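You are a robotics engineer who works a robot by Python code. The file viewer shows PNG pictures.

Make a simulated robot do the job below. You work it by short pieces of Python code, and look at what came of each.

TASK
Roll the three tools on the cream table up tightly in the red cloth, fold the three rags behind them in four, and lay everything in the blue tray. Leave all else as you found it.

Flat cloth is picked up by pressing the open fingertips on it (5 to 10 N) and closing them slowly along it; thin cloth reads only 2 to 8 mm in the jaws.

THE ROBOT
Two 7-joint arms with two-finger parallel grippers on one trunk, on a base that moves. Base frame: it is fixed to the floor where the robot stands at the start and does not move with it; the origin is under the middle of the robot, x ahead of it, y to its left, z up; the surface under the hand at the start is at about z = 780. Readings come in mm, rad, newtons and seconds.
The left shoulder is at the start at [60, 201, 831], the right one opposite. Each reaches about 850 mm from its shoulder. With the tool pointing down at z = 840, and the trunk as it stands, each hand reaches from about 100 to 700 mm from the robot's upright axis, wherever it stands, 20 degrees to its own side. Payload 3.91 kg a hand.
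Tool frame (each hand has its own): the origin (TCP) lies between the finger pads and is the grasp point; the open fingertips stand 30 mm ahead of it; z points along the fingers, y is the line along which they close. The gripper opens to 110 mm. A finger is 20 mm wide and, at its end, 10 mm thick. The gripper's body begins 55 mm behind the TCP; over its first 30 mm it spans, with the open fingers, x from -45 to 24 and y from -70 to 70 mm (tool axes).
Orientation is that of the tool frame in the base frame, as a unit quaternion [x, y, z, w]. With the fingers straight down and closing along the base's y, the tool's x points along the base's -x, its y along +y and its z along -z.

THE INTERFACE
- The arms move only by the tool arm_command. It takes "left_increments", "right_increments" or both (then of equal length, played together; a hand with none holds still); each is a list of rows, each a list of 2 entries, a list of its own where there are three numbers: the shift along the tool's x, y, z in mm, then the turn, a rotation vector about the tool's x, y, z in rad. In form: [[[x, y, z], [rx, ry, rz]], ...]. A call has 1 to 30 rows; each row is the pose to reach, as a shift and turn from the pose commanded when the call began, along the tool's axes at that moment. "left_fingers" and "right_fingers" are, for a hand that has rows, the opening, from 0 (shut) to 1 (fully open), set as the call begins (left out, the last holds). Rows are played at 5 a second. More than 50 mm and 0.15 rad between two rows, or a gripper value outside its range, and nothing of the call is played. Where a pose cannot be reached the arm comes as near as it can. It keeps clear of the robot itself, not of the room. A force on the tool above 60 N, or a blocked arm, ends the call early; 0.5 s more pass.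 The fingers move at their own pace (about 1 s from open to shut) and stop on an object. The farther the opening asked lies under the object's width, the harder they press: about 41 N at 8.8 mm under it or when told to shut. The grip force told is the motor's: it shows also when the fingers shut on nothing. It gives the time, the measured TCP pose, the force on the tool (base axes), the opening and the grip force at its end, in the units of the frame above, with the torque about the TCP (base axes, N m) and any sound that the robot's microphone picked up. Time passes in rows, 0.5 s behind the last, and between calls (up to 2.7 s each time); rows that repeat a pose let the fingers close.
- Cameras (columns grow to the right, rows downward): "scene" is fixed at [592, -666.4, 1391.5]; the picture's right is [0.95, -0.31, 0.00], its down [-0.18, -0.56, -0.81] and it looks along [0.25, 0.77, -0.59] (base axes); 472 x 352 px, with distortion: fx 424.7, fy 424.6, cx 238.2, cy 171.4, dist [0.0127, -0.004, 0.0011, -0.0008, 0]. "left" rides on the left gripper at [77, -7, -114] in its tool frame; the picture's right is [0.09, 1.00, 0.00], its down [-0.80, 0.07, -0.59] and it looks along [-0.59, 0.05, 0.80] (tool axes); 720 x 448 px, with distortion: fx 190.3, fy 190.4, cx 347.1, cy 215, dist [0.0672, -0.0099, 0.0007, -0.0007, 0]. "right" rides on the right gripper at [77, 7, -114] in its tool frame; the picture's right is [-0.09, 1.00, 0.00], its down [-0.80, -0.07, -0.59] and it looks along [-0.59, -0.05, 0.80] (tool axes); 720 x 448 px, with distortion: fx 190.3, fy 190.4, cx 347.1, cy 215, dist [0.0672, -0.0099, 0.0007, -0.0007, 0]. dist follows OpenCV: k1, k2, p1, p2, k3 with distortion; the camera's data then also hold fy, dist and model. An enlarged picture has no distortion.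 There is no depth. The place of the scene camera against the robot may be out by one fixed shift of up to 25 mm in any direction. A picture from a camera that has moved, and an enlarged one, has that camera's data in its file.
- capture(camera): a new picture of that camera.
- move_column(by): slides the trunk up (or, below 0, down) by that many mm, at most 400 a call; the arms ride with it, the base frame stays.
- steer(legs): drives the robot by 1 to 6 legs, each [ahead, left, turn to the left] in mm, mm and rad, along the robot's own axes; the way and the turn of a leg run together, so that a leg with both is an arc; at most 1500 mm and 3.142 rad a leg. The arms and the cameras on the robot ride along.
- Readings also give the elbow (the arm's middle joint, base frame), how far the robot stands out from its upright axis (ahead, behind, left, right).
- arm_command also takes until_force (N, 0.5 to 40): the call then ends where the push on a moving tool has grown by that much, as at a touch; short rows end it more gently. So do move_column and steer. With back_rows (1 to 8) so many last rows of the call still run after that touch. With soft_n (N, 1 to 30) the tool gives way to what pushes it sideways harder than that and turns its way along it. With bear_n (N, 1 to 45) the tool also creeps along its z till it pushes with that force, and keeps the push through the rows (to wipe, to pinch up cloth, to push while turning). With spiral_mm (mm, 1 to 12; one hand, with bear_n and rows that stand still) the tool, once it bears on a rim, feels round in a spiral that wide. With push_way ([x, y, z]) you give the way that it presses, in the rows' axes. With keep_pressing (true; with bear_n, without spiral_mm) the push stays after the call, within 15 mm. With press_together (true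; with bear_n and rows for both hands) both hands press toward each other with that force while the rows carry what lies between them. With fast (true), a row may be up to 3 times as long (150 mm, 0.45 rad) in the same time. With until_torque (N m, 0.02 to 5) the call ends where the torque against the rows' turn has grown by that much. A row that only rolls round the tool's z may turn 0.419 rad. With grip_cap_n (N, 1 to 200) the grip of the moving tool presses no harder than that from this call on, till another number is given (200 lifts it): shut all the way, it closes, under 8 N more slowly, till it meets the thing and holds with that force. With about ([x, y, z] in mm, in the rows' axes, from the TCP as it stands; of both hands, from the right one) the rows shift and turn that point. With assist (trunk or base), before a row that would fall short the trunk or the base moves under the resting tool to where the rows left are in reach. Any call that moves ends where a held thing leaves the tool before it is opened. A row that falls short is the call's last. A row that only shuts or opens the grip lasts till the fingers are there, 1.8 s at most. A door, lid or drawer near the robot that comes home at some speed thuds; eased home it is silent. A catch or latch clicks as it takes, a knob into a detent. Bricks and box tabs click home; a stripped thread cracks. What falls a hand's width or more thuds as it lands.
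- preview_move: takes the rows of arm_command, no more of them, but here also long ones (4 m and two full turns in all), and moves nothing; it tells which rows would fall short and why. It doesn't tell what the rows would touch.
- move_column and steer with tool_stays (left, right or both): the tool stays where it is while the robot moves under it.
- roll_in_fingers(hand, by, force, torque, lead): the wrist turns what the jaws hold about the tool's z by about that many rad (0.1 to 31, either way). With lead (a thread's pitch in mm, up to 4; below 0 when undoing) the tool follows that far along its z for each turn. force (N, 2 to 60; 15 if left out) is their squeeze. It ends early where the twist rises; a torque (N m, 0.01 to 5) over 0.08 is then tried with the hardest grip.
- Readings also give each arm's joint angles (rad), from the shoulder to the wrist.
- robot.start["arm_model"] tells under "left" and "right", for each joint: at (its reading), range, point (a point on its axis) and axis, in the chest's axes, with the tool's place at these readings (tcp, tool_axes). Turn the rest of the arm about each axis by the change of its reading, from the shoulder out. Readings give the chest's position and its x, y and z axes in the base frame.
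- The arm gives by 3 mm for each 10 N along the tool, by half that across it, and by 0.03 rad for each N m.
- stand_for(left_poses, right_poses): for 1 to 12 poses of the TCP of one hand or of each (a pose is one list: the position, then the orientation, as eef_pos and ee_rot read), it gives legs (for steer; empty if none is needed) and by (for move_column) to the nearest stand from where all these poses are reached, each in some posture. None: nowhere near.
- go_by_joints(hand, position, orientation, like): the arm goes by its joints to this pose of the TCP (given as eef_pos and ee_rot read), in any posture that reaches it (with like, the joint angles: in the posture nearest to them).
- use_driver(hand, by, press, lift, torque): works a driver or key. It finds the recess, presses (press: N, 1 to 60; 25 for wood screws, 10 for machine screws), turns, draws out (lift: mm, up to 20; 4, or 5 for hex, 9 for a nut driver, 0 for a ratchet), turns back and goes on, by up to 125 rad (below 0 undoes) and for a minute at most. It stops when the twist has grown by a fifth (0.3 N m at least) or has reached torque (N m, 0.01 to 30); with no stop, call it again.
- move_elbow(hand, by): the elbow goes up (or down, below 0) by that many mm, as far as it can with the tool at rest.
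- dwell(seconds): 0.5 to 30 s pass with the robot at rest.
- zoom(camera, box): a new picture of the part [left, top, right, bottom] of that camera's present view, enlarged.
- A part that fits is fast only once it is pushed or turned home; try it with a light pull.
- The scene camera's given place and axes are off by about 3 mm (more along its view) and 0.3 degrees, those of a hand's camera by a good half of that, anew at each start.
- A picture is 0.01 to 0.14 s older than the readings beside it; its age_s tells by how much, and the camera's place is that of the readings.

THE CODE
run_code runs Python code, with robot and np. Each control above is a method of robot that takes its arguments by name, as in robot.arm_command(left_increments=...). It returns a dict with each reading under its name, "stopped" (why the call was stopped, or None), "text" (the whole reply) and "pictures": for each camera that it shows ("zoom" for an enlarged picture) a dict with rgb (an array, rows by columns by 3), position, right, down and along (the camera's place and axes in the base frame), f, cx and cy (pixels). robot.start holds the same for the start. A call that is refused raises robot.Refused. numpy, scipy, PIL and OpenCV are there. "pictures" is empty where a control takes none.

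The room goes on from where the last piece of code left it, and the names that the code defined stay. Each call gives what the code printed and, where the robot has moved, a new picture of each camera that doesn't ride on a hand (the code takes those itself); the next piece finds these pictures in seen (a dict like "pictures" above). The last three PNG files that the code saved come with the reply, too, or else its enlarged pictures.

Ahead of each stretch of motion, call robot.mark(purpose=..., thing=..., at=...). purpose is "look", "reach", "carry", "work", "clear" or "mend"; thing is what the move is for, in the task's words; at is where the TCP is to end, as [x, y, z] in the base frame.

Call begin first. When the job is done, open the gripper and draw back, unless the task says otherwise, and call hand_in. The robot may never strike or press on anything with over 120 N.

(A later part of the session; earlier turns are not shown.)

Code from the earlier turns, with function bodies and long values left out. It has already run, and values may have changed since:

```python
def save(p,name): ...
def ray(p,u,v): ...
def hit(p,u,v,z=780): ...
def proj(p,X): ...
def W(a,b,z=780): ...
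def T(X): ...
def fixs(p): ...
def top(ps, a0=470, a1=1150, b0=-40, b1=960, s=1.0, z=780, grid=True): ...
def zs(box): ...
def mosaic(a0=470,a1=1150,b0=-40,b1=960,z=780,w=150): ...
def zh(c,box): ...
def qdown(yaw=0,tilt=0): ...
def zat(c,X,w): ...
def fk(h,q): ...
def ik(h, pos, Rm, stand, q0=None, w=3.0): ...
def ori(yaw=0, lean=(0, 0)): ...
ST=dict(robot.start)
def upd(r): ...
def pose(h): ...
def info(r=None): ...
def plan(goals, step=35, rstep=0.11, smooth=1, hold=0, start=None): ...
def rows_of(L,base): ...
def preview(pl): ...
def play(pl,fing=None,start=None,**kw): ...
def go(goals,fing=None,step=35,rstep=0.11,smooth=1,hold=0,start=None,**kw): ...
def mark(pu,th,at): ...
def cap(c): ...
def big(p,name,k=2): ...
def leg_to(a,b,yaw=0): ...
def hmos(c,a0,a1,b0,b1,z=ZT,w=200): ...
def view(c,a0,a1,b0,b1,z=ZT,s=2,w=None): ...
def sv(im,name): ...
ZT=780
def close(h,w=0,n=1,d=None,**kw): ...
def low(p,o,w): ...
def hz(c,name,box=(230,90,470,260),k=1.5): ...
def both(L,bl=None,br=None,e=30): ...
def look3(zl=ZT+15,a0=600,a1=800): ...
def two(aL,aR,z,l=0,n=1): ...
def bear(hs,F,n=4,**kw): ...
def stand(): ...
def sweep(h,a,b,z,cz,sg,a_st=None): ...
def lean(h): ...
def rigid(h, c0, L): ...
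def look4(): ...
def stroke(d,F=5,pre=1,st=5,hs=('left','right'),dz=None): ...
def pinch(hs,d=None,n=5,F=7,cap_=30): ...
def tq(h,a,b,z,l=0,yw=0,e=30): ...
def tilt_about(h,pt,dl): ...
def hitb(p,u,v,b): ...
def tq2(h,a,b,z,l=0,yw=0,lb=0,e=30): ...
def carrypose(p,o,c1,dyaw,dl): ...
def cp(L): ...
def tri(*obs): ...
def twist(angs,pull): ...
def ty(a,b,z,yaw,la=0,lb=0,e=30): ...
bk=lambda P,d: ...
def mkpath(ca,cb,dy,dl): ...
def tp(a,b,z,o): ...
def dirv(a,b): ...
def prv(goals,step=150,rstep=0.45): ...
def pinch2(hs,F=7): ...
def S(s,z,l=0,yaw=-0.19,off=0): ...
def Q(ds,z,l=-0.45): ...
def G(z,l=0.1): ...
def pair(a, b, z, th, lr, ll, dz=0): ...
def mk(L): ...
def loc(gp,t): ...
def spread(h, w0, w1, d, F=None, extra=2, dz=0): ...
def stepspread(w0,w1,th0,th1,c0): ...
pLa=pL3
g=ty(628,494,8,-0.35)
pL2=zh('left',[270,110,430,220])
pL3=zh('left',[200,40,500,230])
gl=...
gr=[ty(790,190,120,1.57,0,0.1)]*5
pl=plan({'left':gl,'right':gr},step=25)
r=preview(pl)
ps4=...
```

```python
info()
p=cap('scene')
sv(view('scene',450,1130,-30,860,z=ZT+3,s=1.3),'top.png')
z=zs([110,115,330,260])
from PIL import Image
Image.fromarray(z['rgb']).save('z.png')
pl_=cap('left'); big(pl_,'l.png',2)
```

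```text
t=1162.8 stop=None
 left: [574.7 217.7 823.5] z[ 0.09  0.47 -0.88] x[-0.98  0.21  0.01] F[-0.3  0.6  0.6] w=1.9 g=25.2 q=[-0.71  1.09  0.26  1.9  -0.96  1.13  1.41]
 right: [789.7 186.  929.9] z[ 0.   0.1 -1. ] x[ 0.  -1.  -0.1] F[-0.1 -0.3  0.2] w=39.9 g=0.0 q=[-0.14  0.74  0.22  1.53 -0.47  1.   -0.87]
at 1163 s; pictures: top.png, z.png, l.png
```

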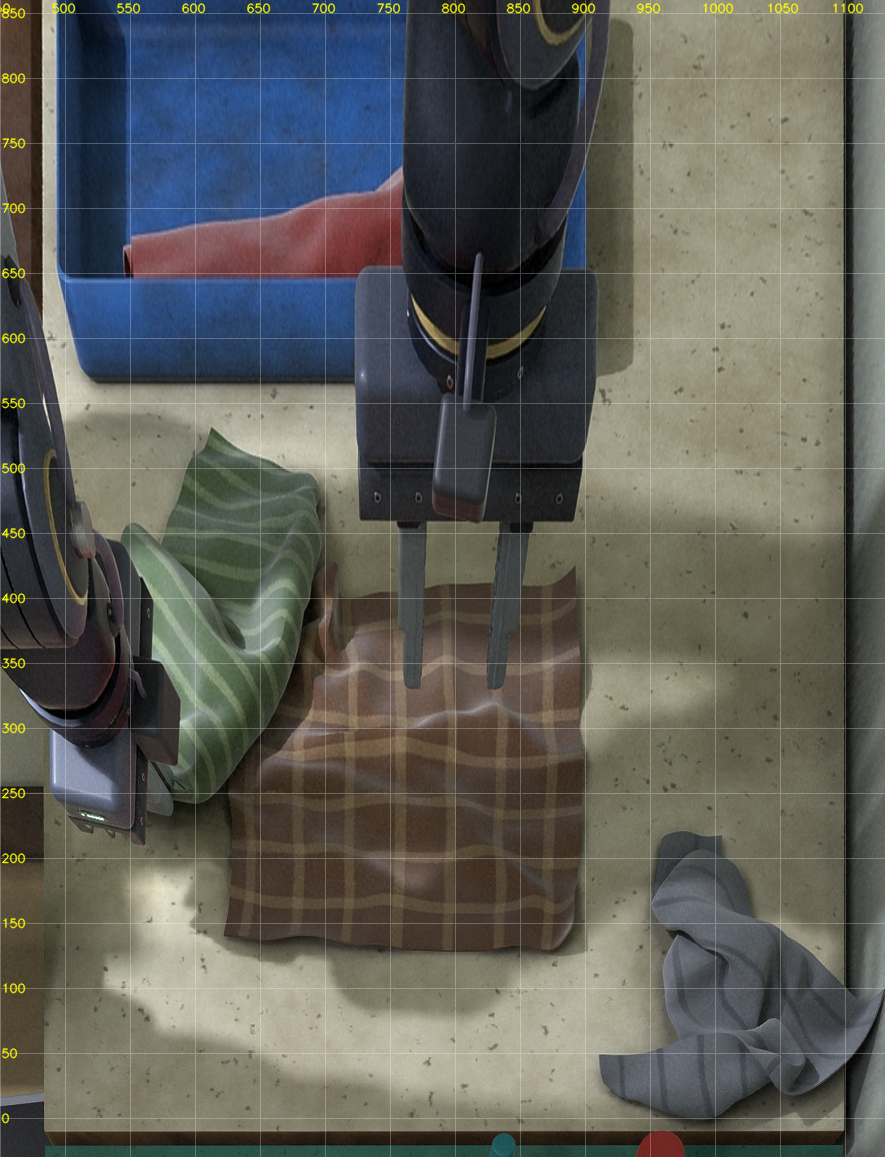

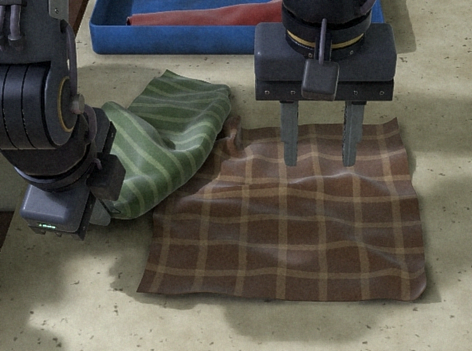

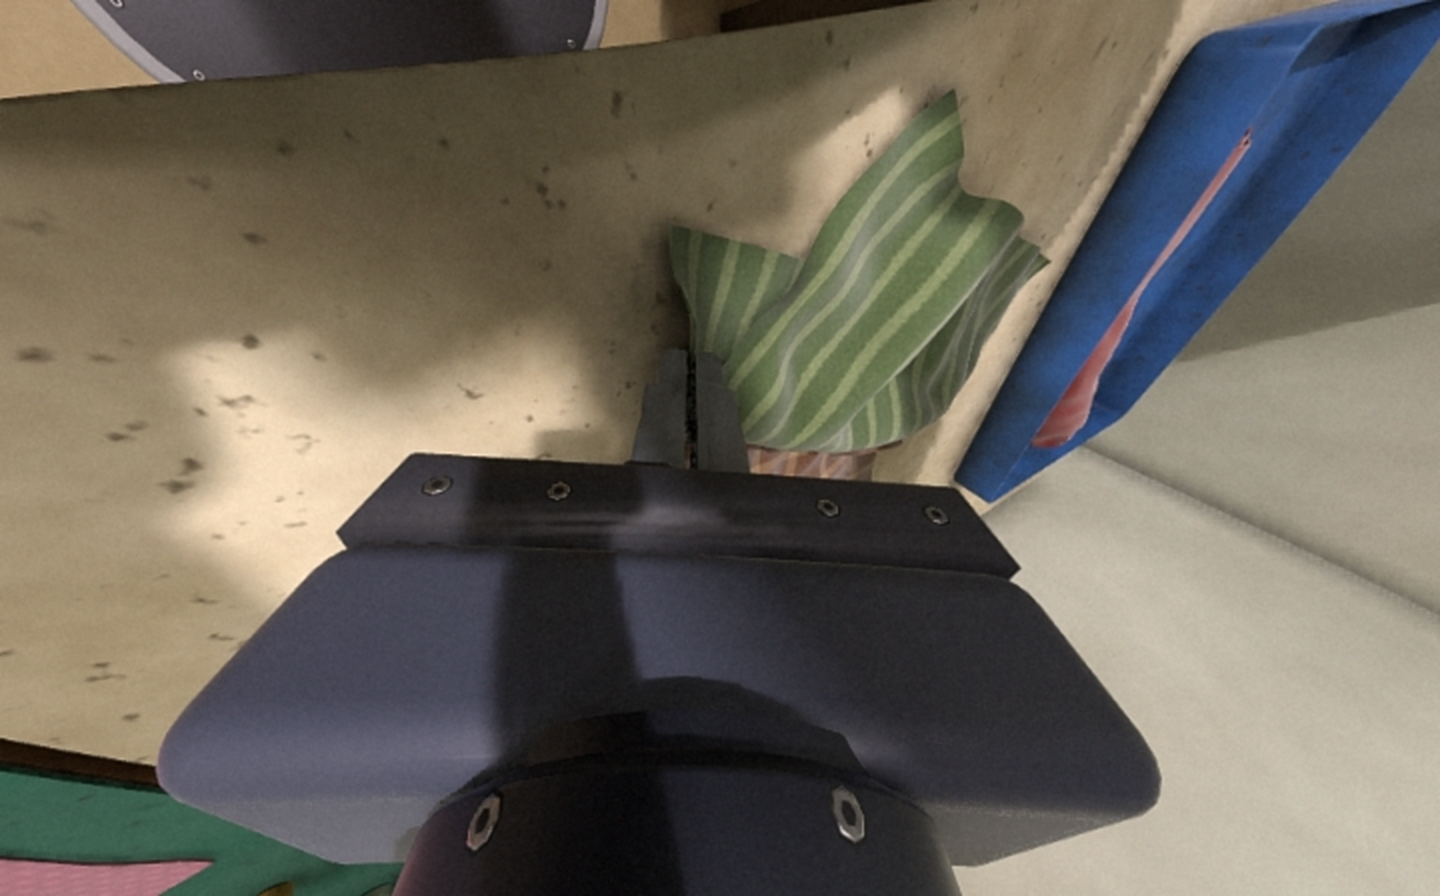

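```python
pr=cap('right'); big(pr,'r.png',2)
z1=zs([120,125,240,215]); big(z1,'z1.png',2)
z2=zh('left',[320,20,560,250]); big(z2,'z2.png',2)
print(z1['rgb'].shape,z2['rgb'].shape)
```

```text
<lambda> (P, d)
(351, 472, 3) (450, 720, 3)
at 1163 s; pictures: r.png, z1.png, z2.png
```

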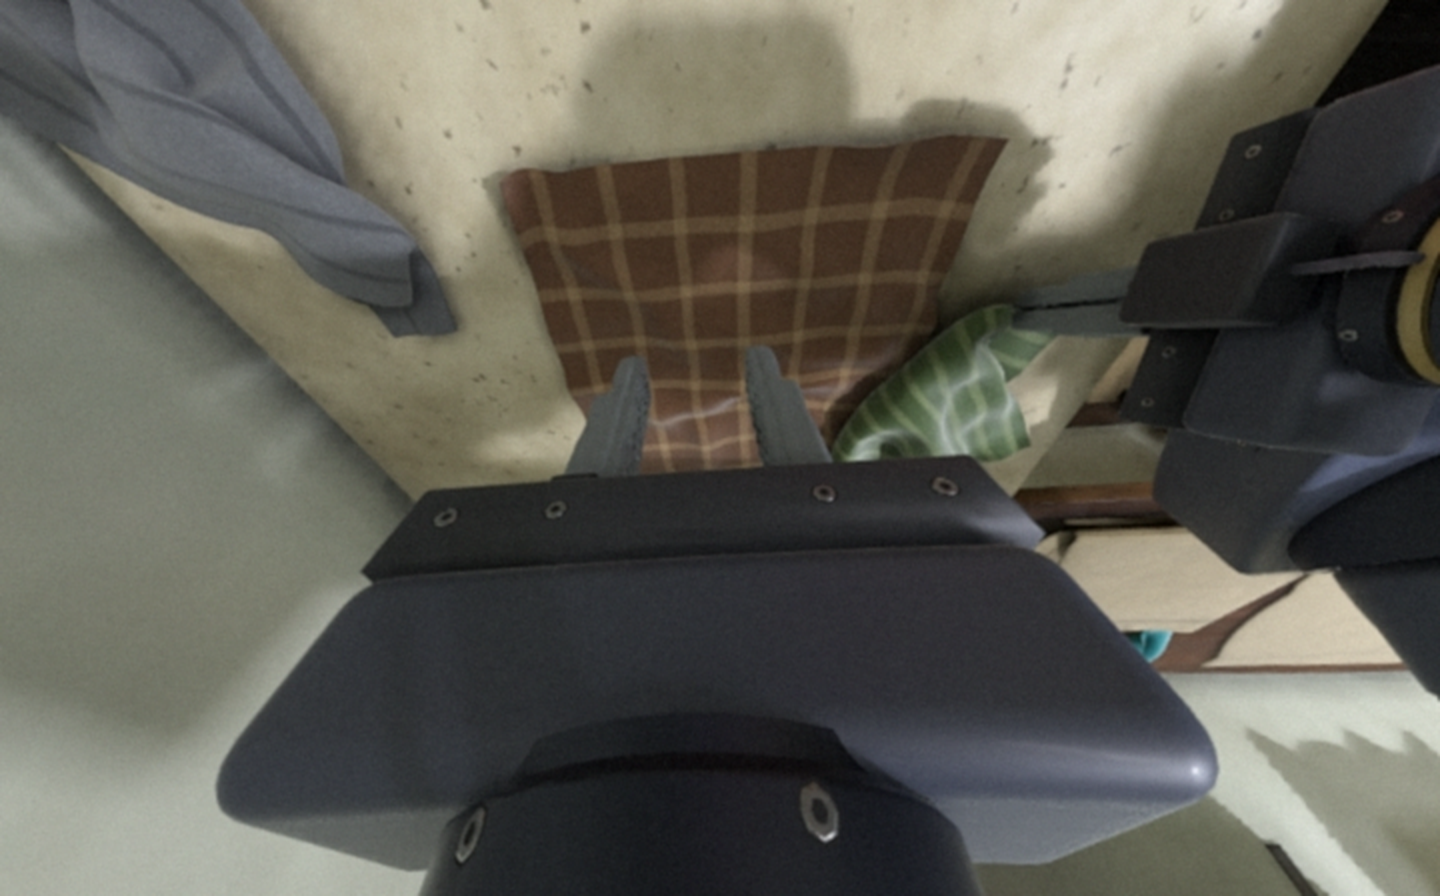

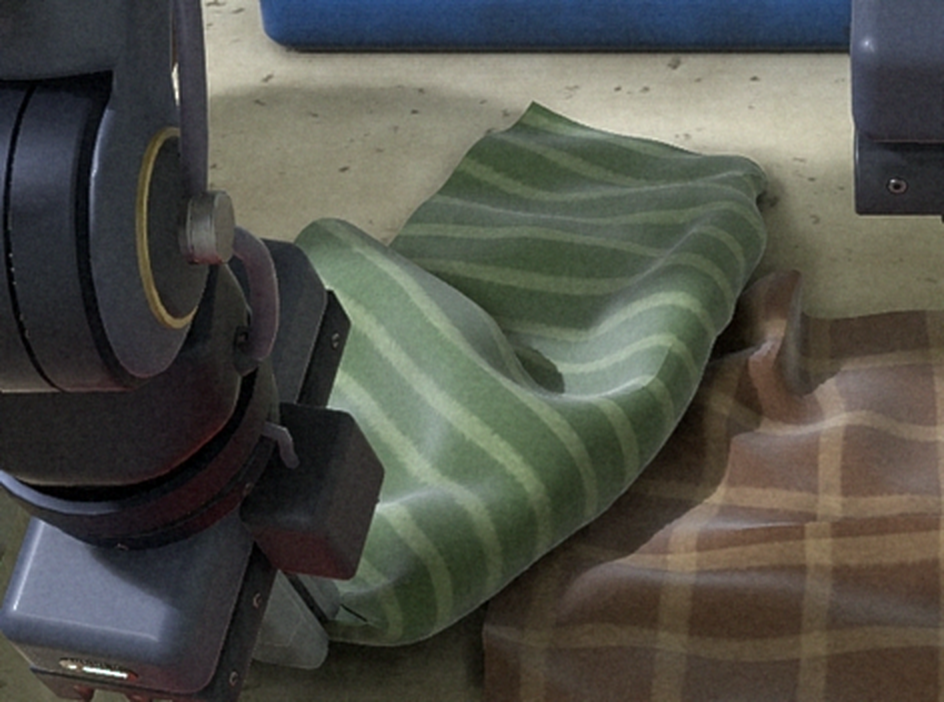

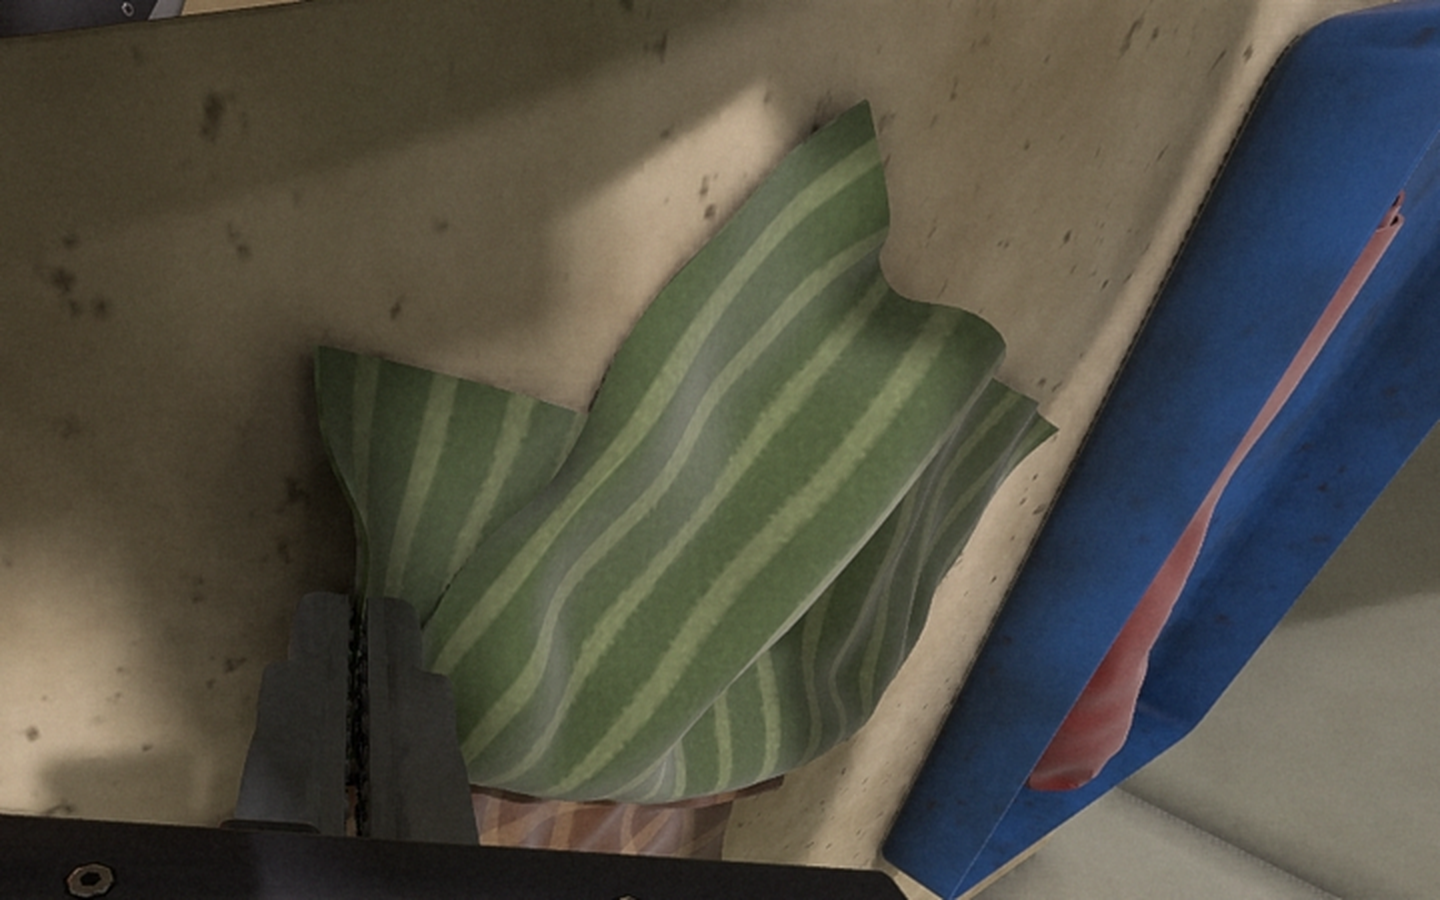

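```python
print('C3',tri((z2,868/2,100/2),(pr,1030/2,443/2)))
print('low corner',T(hit(z2,316/2,346/2,ZT+3)),T(hit(z2,316/2,346/2,ZT+12)))
print('low edge',T(hit(z2,585/2,412/2,ZT+3)))
print('+b corner',tri((z2,1057/2,428/2),(z1,533/2,101/2)))
print('ridge',tri((z2,1000/2,340/2),(z1,325/2,220/2)))
sv(view('left',470,760,180,560,z=ZT+6,s=2.2),'lt.png')
```

```text
C3 (array([504.4, 367.7,   5.6]), array([0.3, 0.3]))
low corner [524.02948138 236.27179631 783.        ] [521.63806309 232.21473726 792.        ]
low edge [551.24864015 300.05701139 783.        ]
+b corner (array([613.5, 528.9,   3.2]), array([1.3, 1.3]))
ridge (array([558.5, 423.1,  23.6]), array([1.3, 1.3]))
at 1163 s; pictures: lt.png
```

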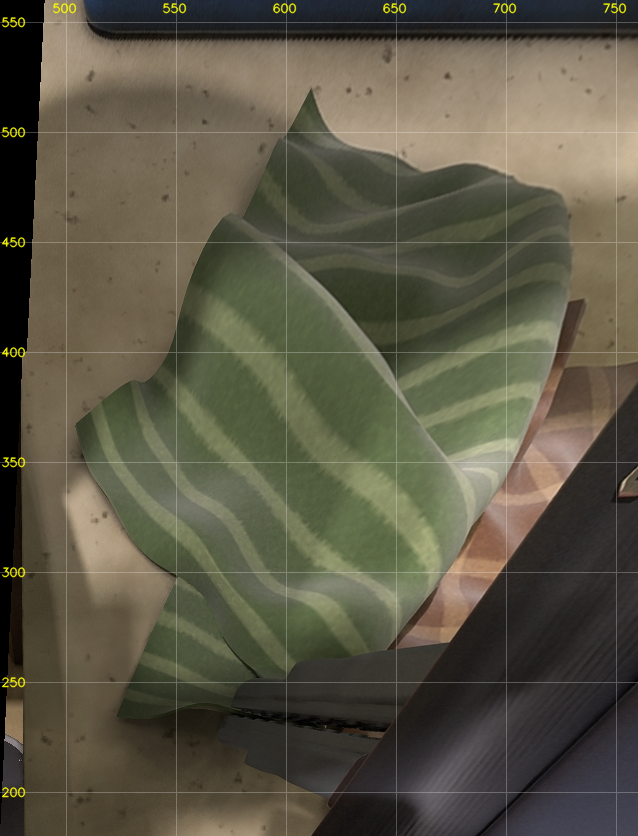

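```python
mark('mend','green rag',W(532,356,ZT+75))
pl=plan({'left':[ty(575,226,12,-0.22,0.1,0.5)+(2,),ty(568,200,22,-0.22,0.1,0.45)+(2,),ty(555,215,70,-0.4,0.08,0.3),ty(535,330,75,-0.9,0.05,0.05),ty(532,356,48,-1.0,0.05,0.0)]})
r=preview(pl); print(r['text'][:200])
if 'every row' in r['text']:
    play(pl,fing={'left':30})
info()
sv(view('scene',450,950,100,620,z=ZT+5,s=1.8),'top.png')
pl_=cap('left'); big(pl_,'l.png',2)
sv(view('left',470,760,180,560,z=ZT+6,s=2.2),'lt.png')
```

```text
preview: every row is in reach
every row is in reach
["left joints allow a turn about the tool's z of: [3.491, -4.887]", 'stops so far: 1']
t=1167.3 stop=None
 left: [531.  356.2 859.5] z[ 0.05  0.   -1.  ] x[-0.54  0.84 -0.02] F[-0.5  0.7  0.7] w=29.8 g=0.0 q=[ 0.05  0.52  0.48  2.46 -1.13  0.64  0.33]
 right: [789.6 186.7 930. ] z[ 0.   0.1 -1. ] x[ 0.  -1.  -0.1] F[-0.  -0.2  0.6] w=39.9 g=0.1 q=[-0.14  0.74  0.22  1.53 -0.47  1.   -0.87]
at 1167 s; pictures: scene, top.png, l.png, lt.png
```

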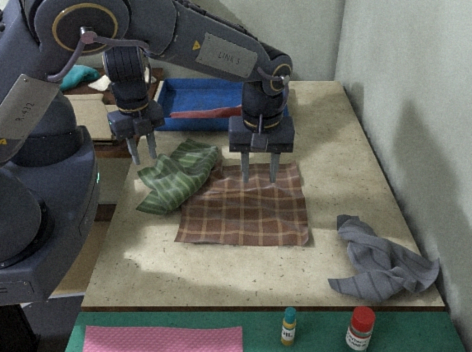

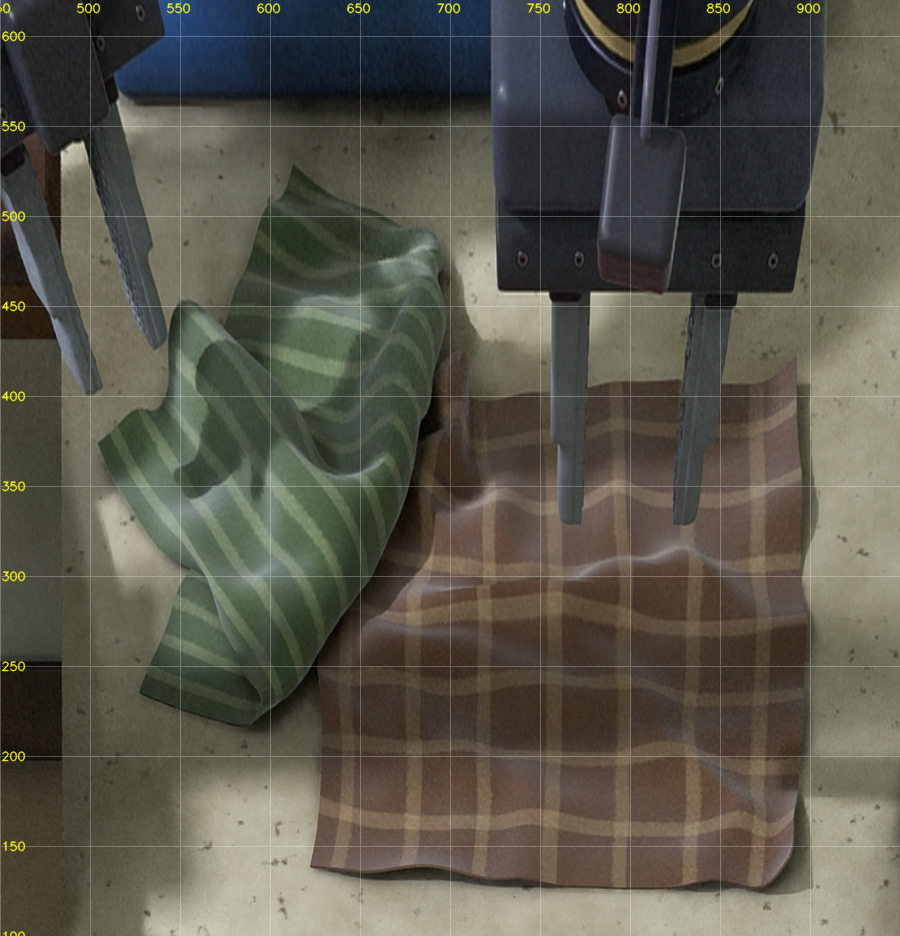

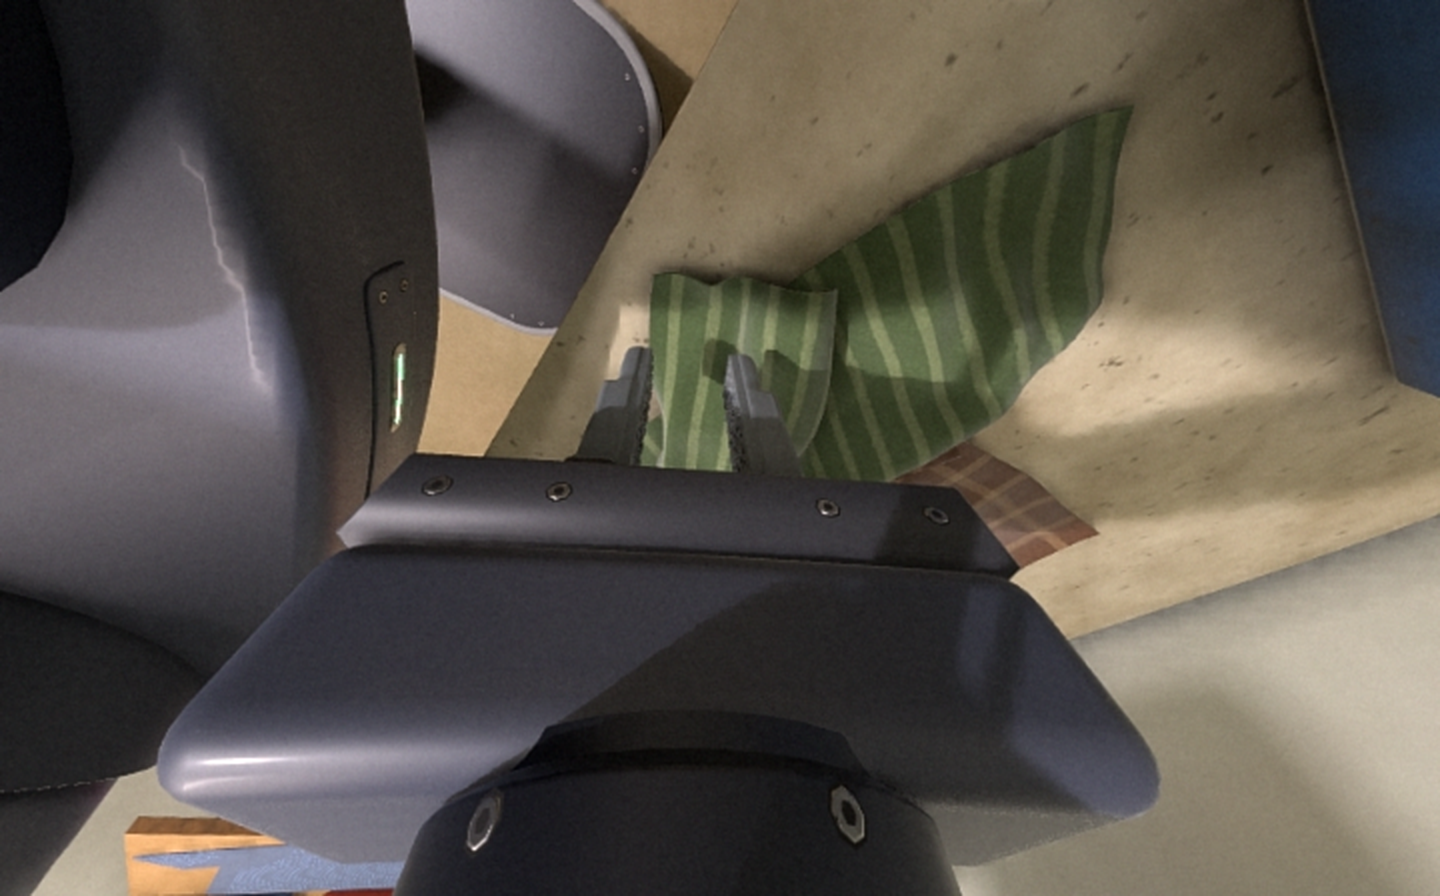

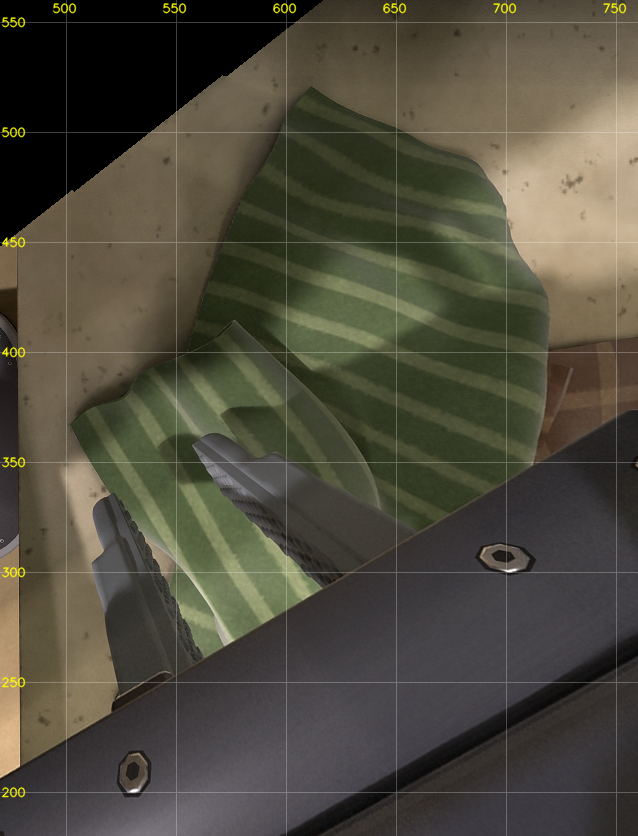

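```python
mark('mend','green rag',W(527,354,ZT+30))
go({'left':[ty(527,354,25,-1.0,0.03,0)+(2,),ty(527,354,5,-1.0,0.03,0)+(2,)]},fing={'left':43})
pinch2(['left'])
info()
pl_=cap('left'); big(pl_,'l.png',2)
z1=zs([110,120,240,225]); big(z1,'z1.png',2)
```

```text
["left joints allow a turn about the tool's z of: [3.665, -5.061]", 'stops so far: 1']
t=1174.5 stop=None
 left: [525.8 353.5 811.5] z[ 0.04 -0.   -1.  ] x[-0.54  0.84 -0.02] F[-0.   0.7  5.9] w=2.5 g=25.1 q=[-0.03  0.71  0.32  2.47 -1.48  0.55  0.63]
 right: [790.  186.9 929.7] z[ 0.   0.1 -1. ] x[ 0.  -1.  -0.1] F[-0.1 -0.3  0.3] w=39.9 g=0.1 q=[-0.14  0.74  0.22  1.53 -0.47  1.   -0.87]
at 1174 s; pictures: scene, l.png, z1.png
```

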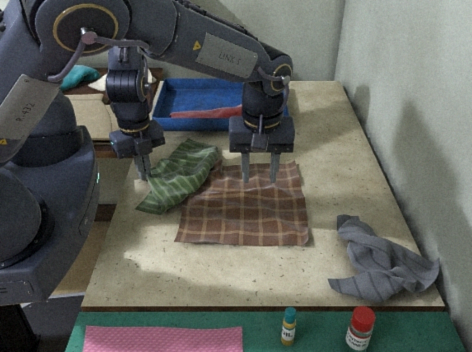

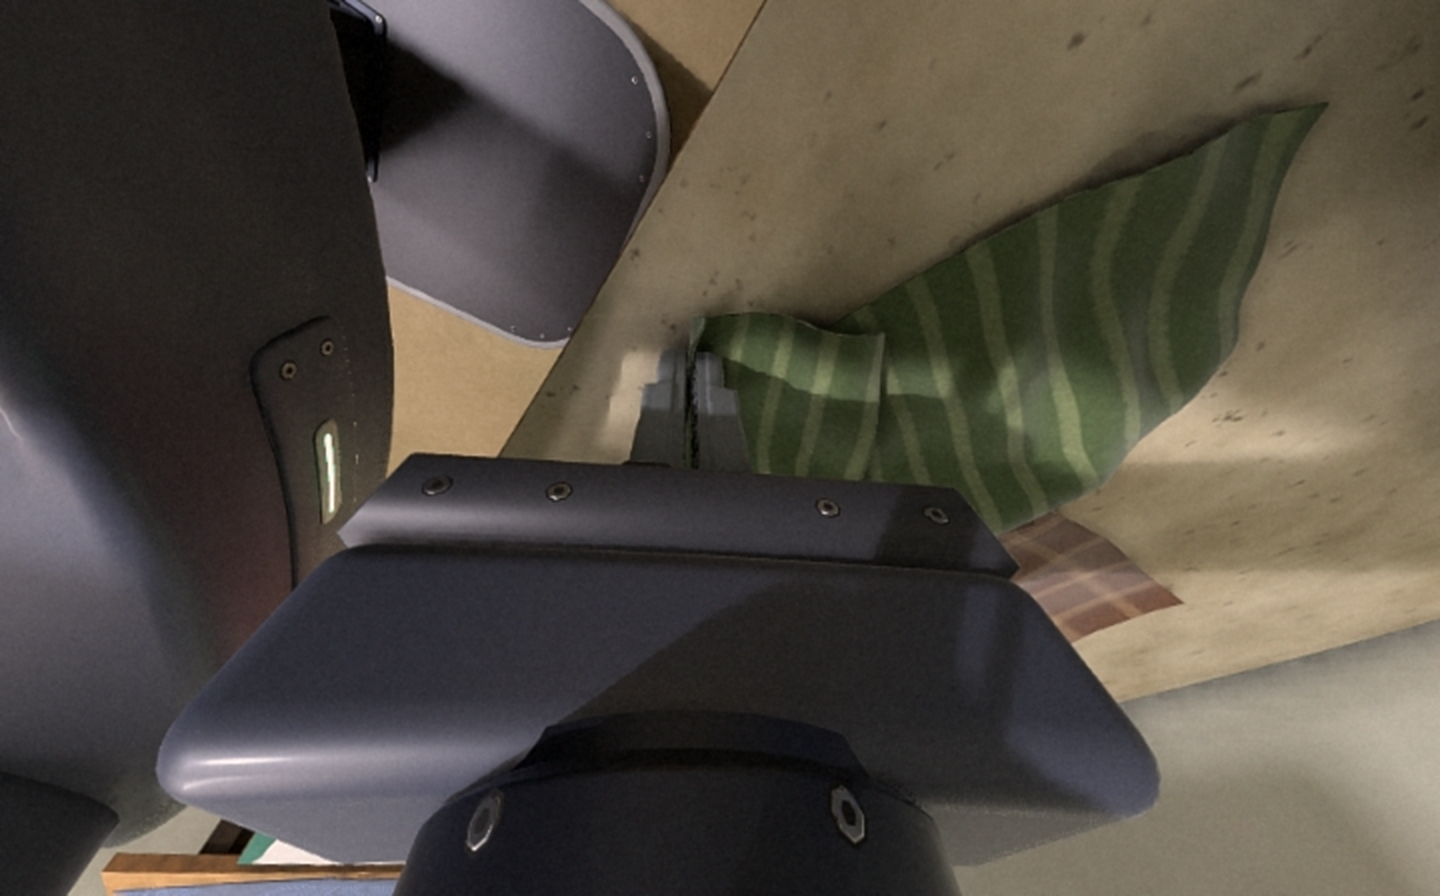

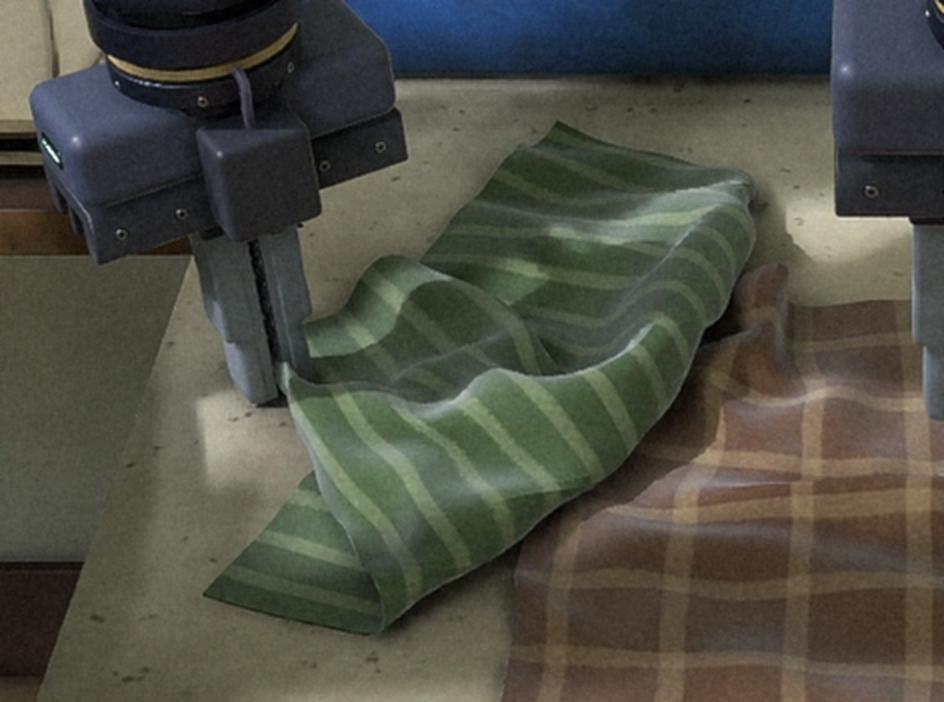

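```python
mark('work','green rag',W(553,245,ZT+45))
pl=plan({'left':[ty(528,350,28,-0.95,0.05,0.03)+(2,),ty(542,300,42,-0.65,0.1,0.25),ty(553,248,24,-0.33,0.1,0.45)]},step=25)
r=preview(pl); print(r['text'][:200])
if 'every row' in r['text']:
    play(pl)
info()
pl_=cap('left'); big(pl_,'l.png',2)
z1=zs([110,120,240,225]); big(z1,'z1.png',2)
sv(view('left',470,760,180,560,z=ZT+6,s=2.2),'lt.png')
```

```text
preview: every row is in reach
every row is in reach
["left joints allow a turn about the tool's z of: [4.538, -2.793]", 'stops so far: 1']
t=1177.7 stop=None
 left: [550.4 235.4 828.6] z[ 0.09  0.43 -0.9 ] x[-0.95  0.31  0.06] F[-0.1  0.7  0.6] w=2.5 g=25.0 q=[-0.66  1.03  0.33  2.03 -1.    1.09  1.38]
 right: [790.1 186.3 929.6] z[ 0.   0.1 -1. ] x[ 0.  -1.  -0.1] F[ 0.1 -0.2  0.4] w=39.9 g=0.0 q=[-0.14  0.74  0.22  1.53 -0.47  1.   -0.87]
at 1178 s; pictures: scene, l.png, z1.png, lt.png
```

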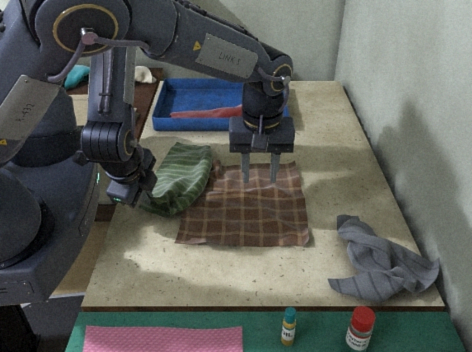

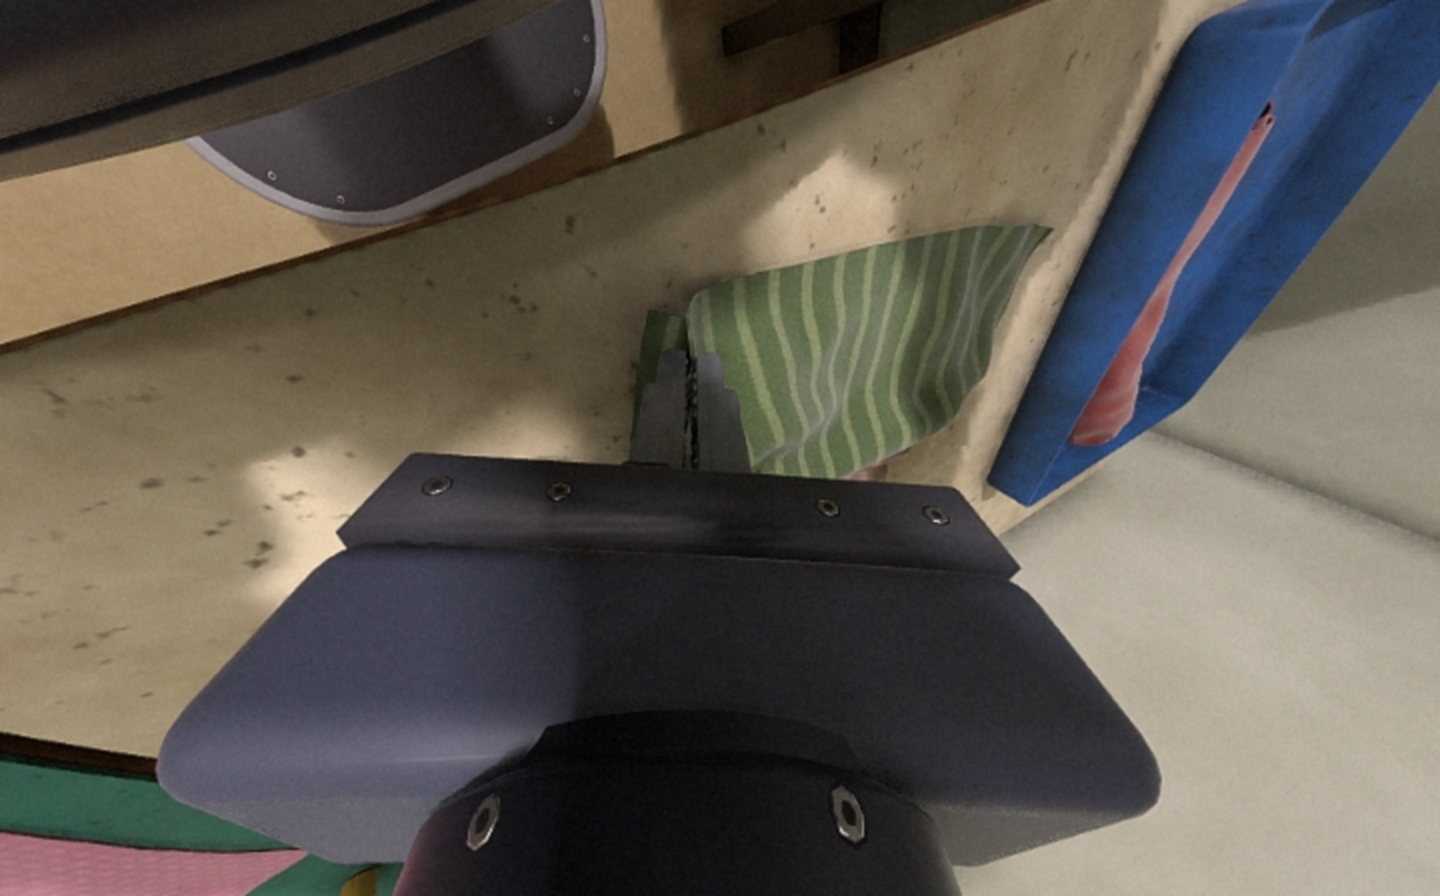

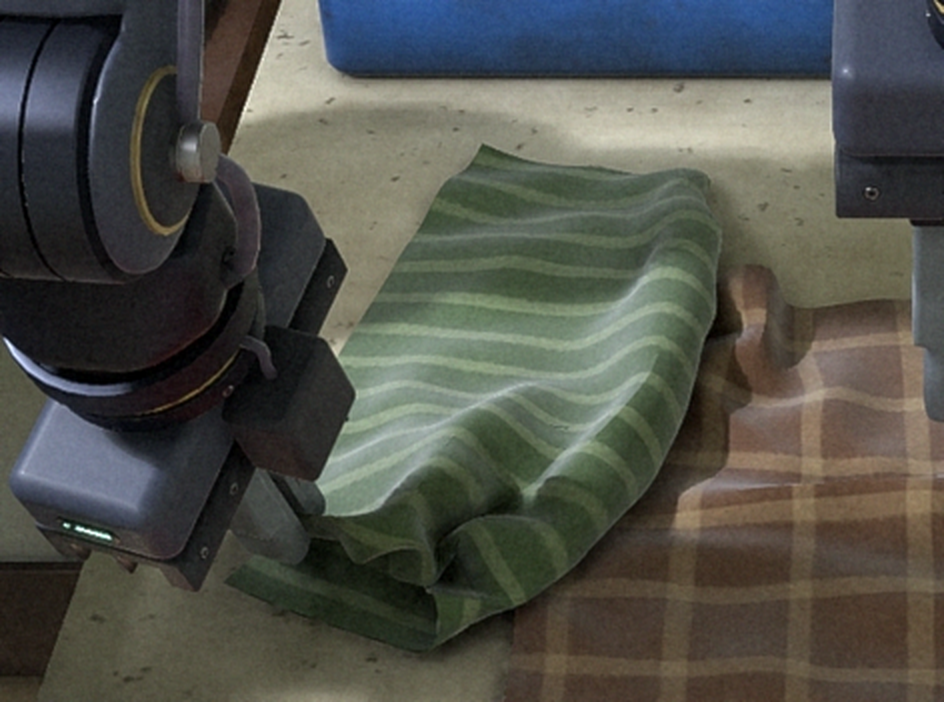

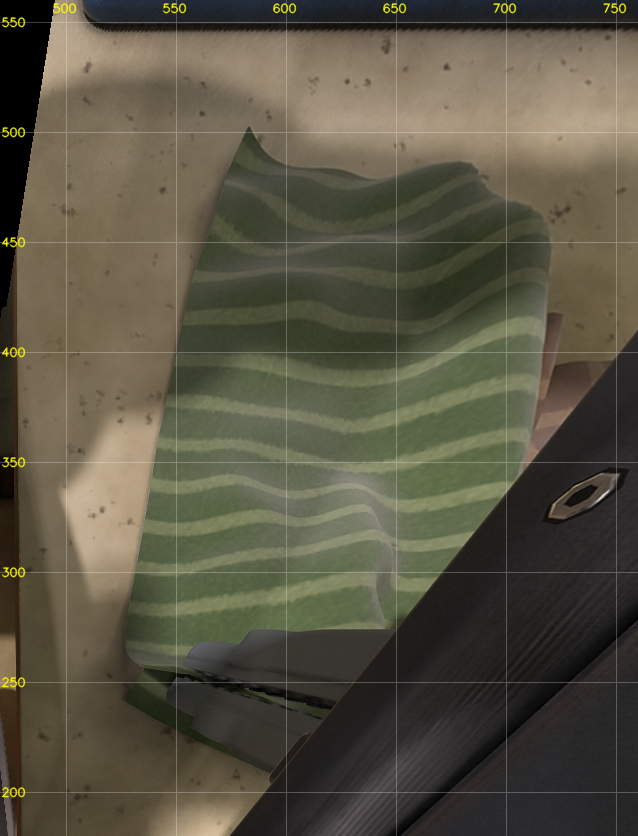

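```python
mark('clear','green rag',W(540,230,ZT+130))
go({'left':[ty(551,243,14,-0.38,0.1,0.45)+(2,)]})
pl=plan({'left':[ty(550,240,14,-0.38,0.1,0.45)+(2,),ty(540,213,20,-0.38,0.1,0.45)+(2,),ty(535,205,60,-0.35,0.1,0.35),ty(545,270,120,-0.3,0.1,0.1)]})
r=preview(pl); print(r['text'][:200])
if 'every row' in r['text']:
    play(pl,fing={'left':26})
info()
pl_=cap('left'); big(pl_,'l.png',2)
z1=zs([110,120,240,225]); big(z1,'z1.png',2)
sv(view('scene',450,950,100,620,z=ZT+5,s=1.8),'top.png')
```

```text
["left joints allow a turn about the tool's z of: [4.538, -2.793]", 'stops so far: 1']
preview: every row is in reach
every row is in reach
["left joints allow a turn about the tool's z of: [4.538, -2.967]", 'stops so far: 1']
t=1181.9 stop=None
 left: [541.5 268.1 929.7] z[ 0.11  0.1  -0.99] x[-0.95  0.3  -0.07] F[-0.2  0.9  0.5] w=25.6 g=0.0 q=[-0.34  0.51  0.57  2.26 -0.82  0.94  1.1 ]
 right: [790.2 186.6 929.6] z[-0.    0.1  -0.99] x[ 0.   -0.99 -0.1 ] F[-0.3 -0.4  0.5] w=39.9 g=0.0 q=[-0.14  0.74  0.22  1.53 -0.47  1.   -0.87]
at 1182 s; pictures: scene, l.png, z1.png, top.png
```

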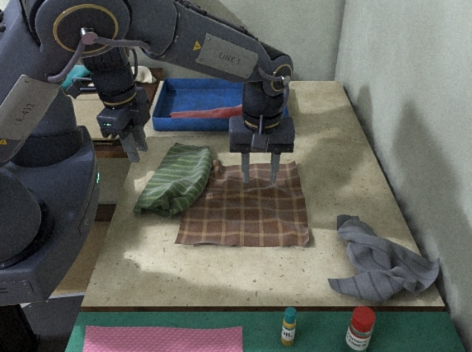

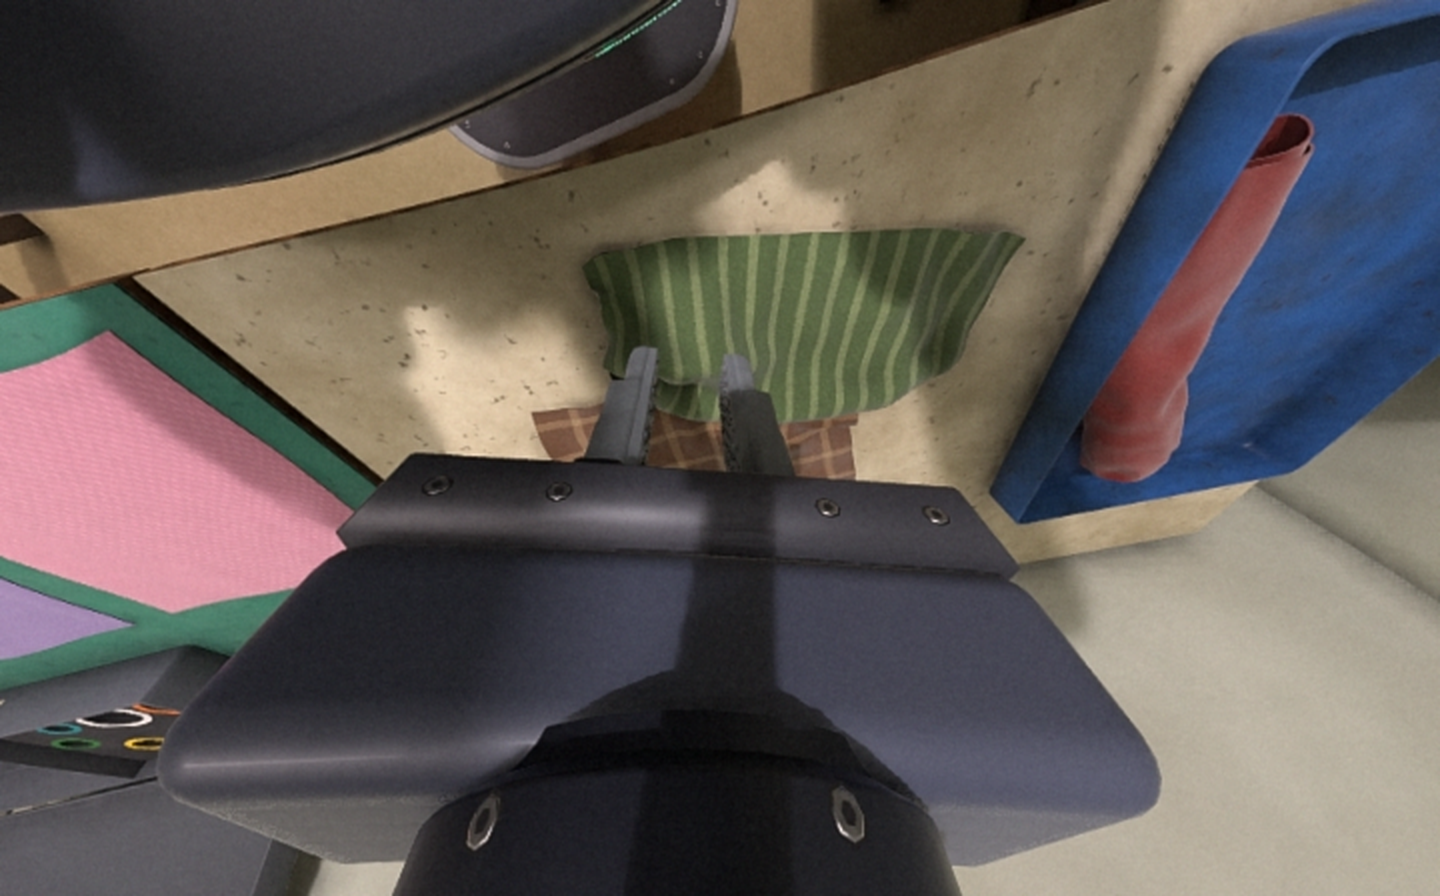

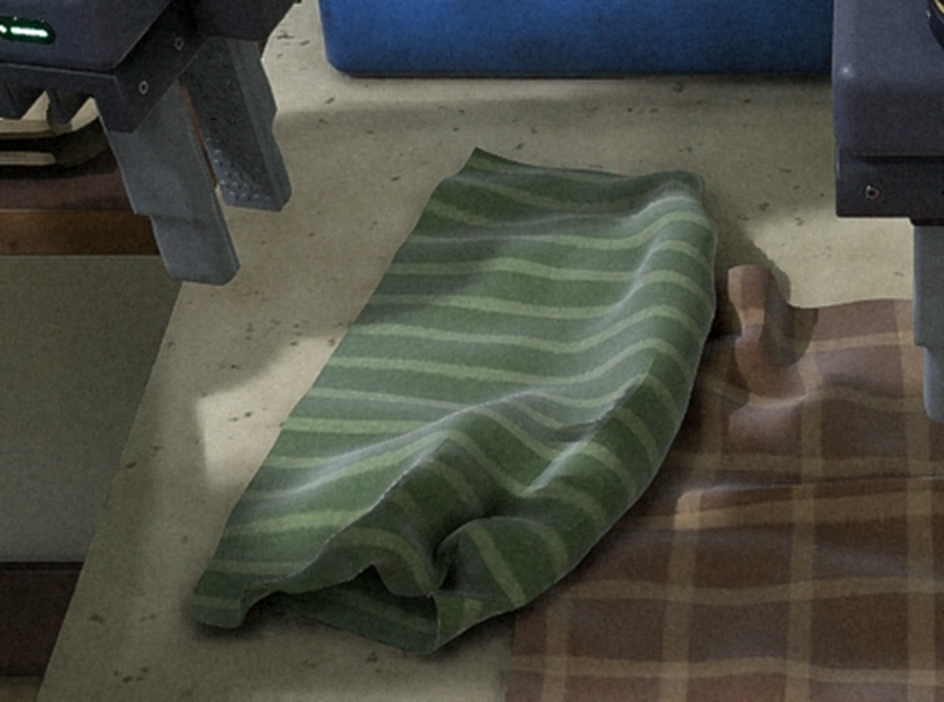

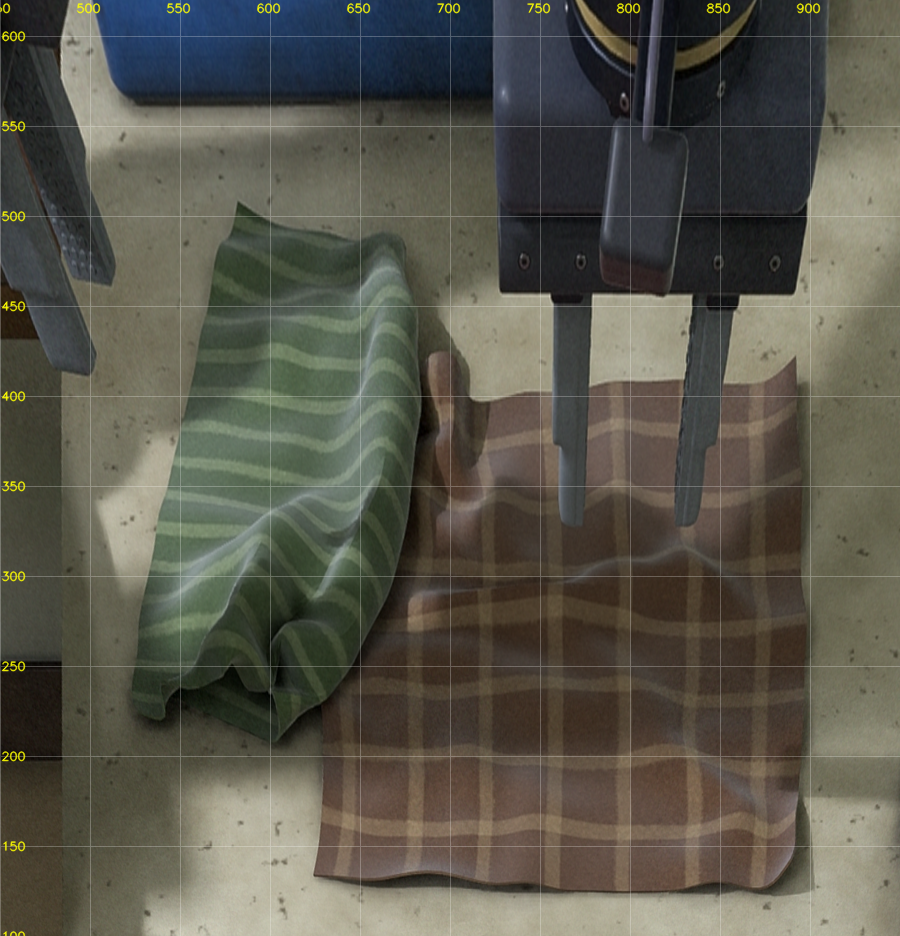

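```python
mark('reach','red cloth roll',W(770,655,ZT+150))
pl=plan({'left':[ty(590,450,125,-0.15,0.1,0.05),ty(660,600,120,0.1,0.08,0.0)]},step=45)
r=preview(pl); print(r['text'][:200])
if 'every row' in r['text']:
    play(pl,fing={'left':80})
info()
pl_=cap('left'); big(pl_,'l.png',2)
z2=zh('left',[130,100,370,250]); big(z2,'z2.png',2)
sv(view('left',480,920,540,850,z=ZT+25,s=2),'lt.png')
```

```text
preview: every row is in reach
every row is in reach
["left joints allow a turn about the tool's z of: [3.316, -4.363]", 'stops so far: 1']
t=1185.2 stop=None
 left: [658.1 599.  930.6] z[ 0.07  0.   -1.  ] x[-0.99 -0.09 -0.07] F[-0.1  0.8  0.2] w=80.2 g=0.1 q=[ 0.54  0.35  0.3   1.84 -0.55  0.87  0.04]
 right: [790.  187.4 929.7] z[ 0.   0.1 -1. ] x[ 0.  -1.  -0.1] F[-0.2 -0.2  0.3] w=39.9 g=0.1 q=[-0.14  0.74  0.22  1.53 -0.47  1.   -0.87]
at 1185 s; pictures: scene, l.png, z2.png, lt.png
```

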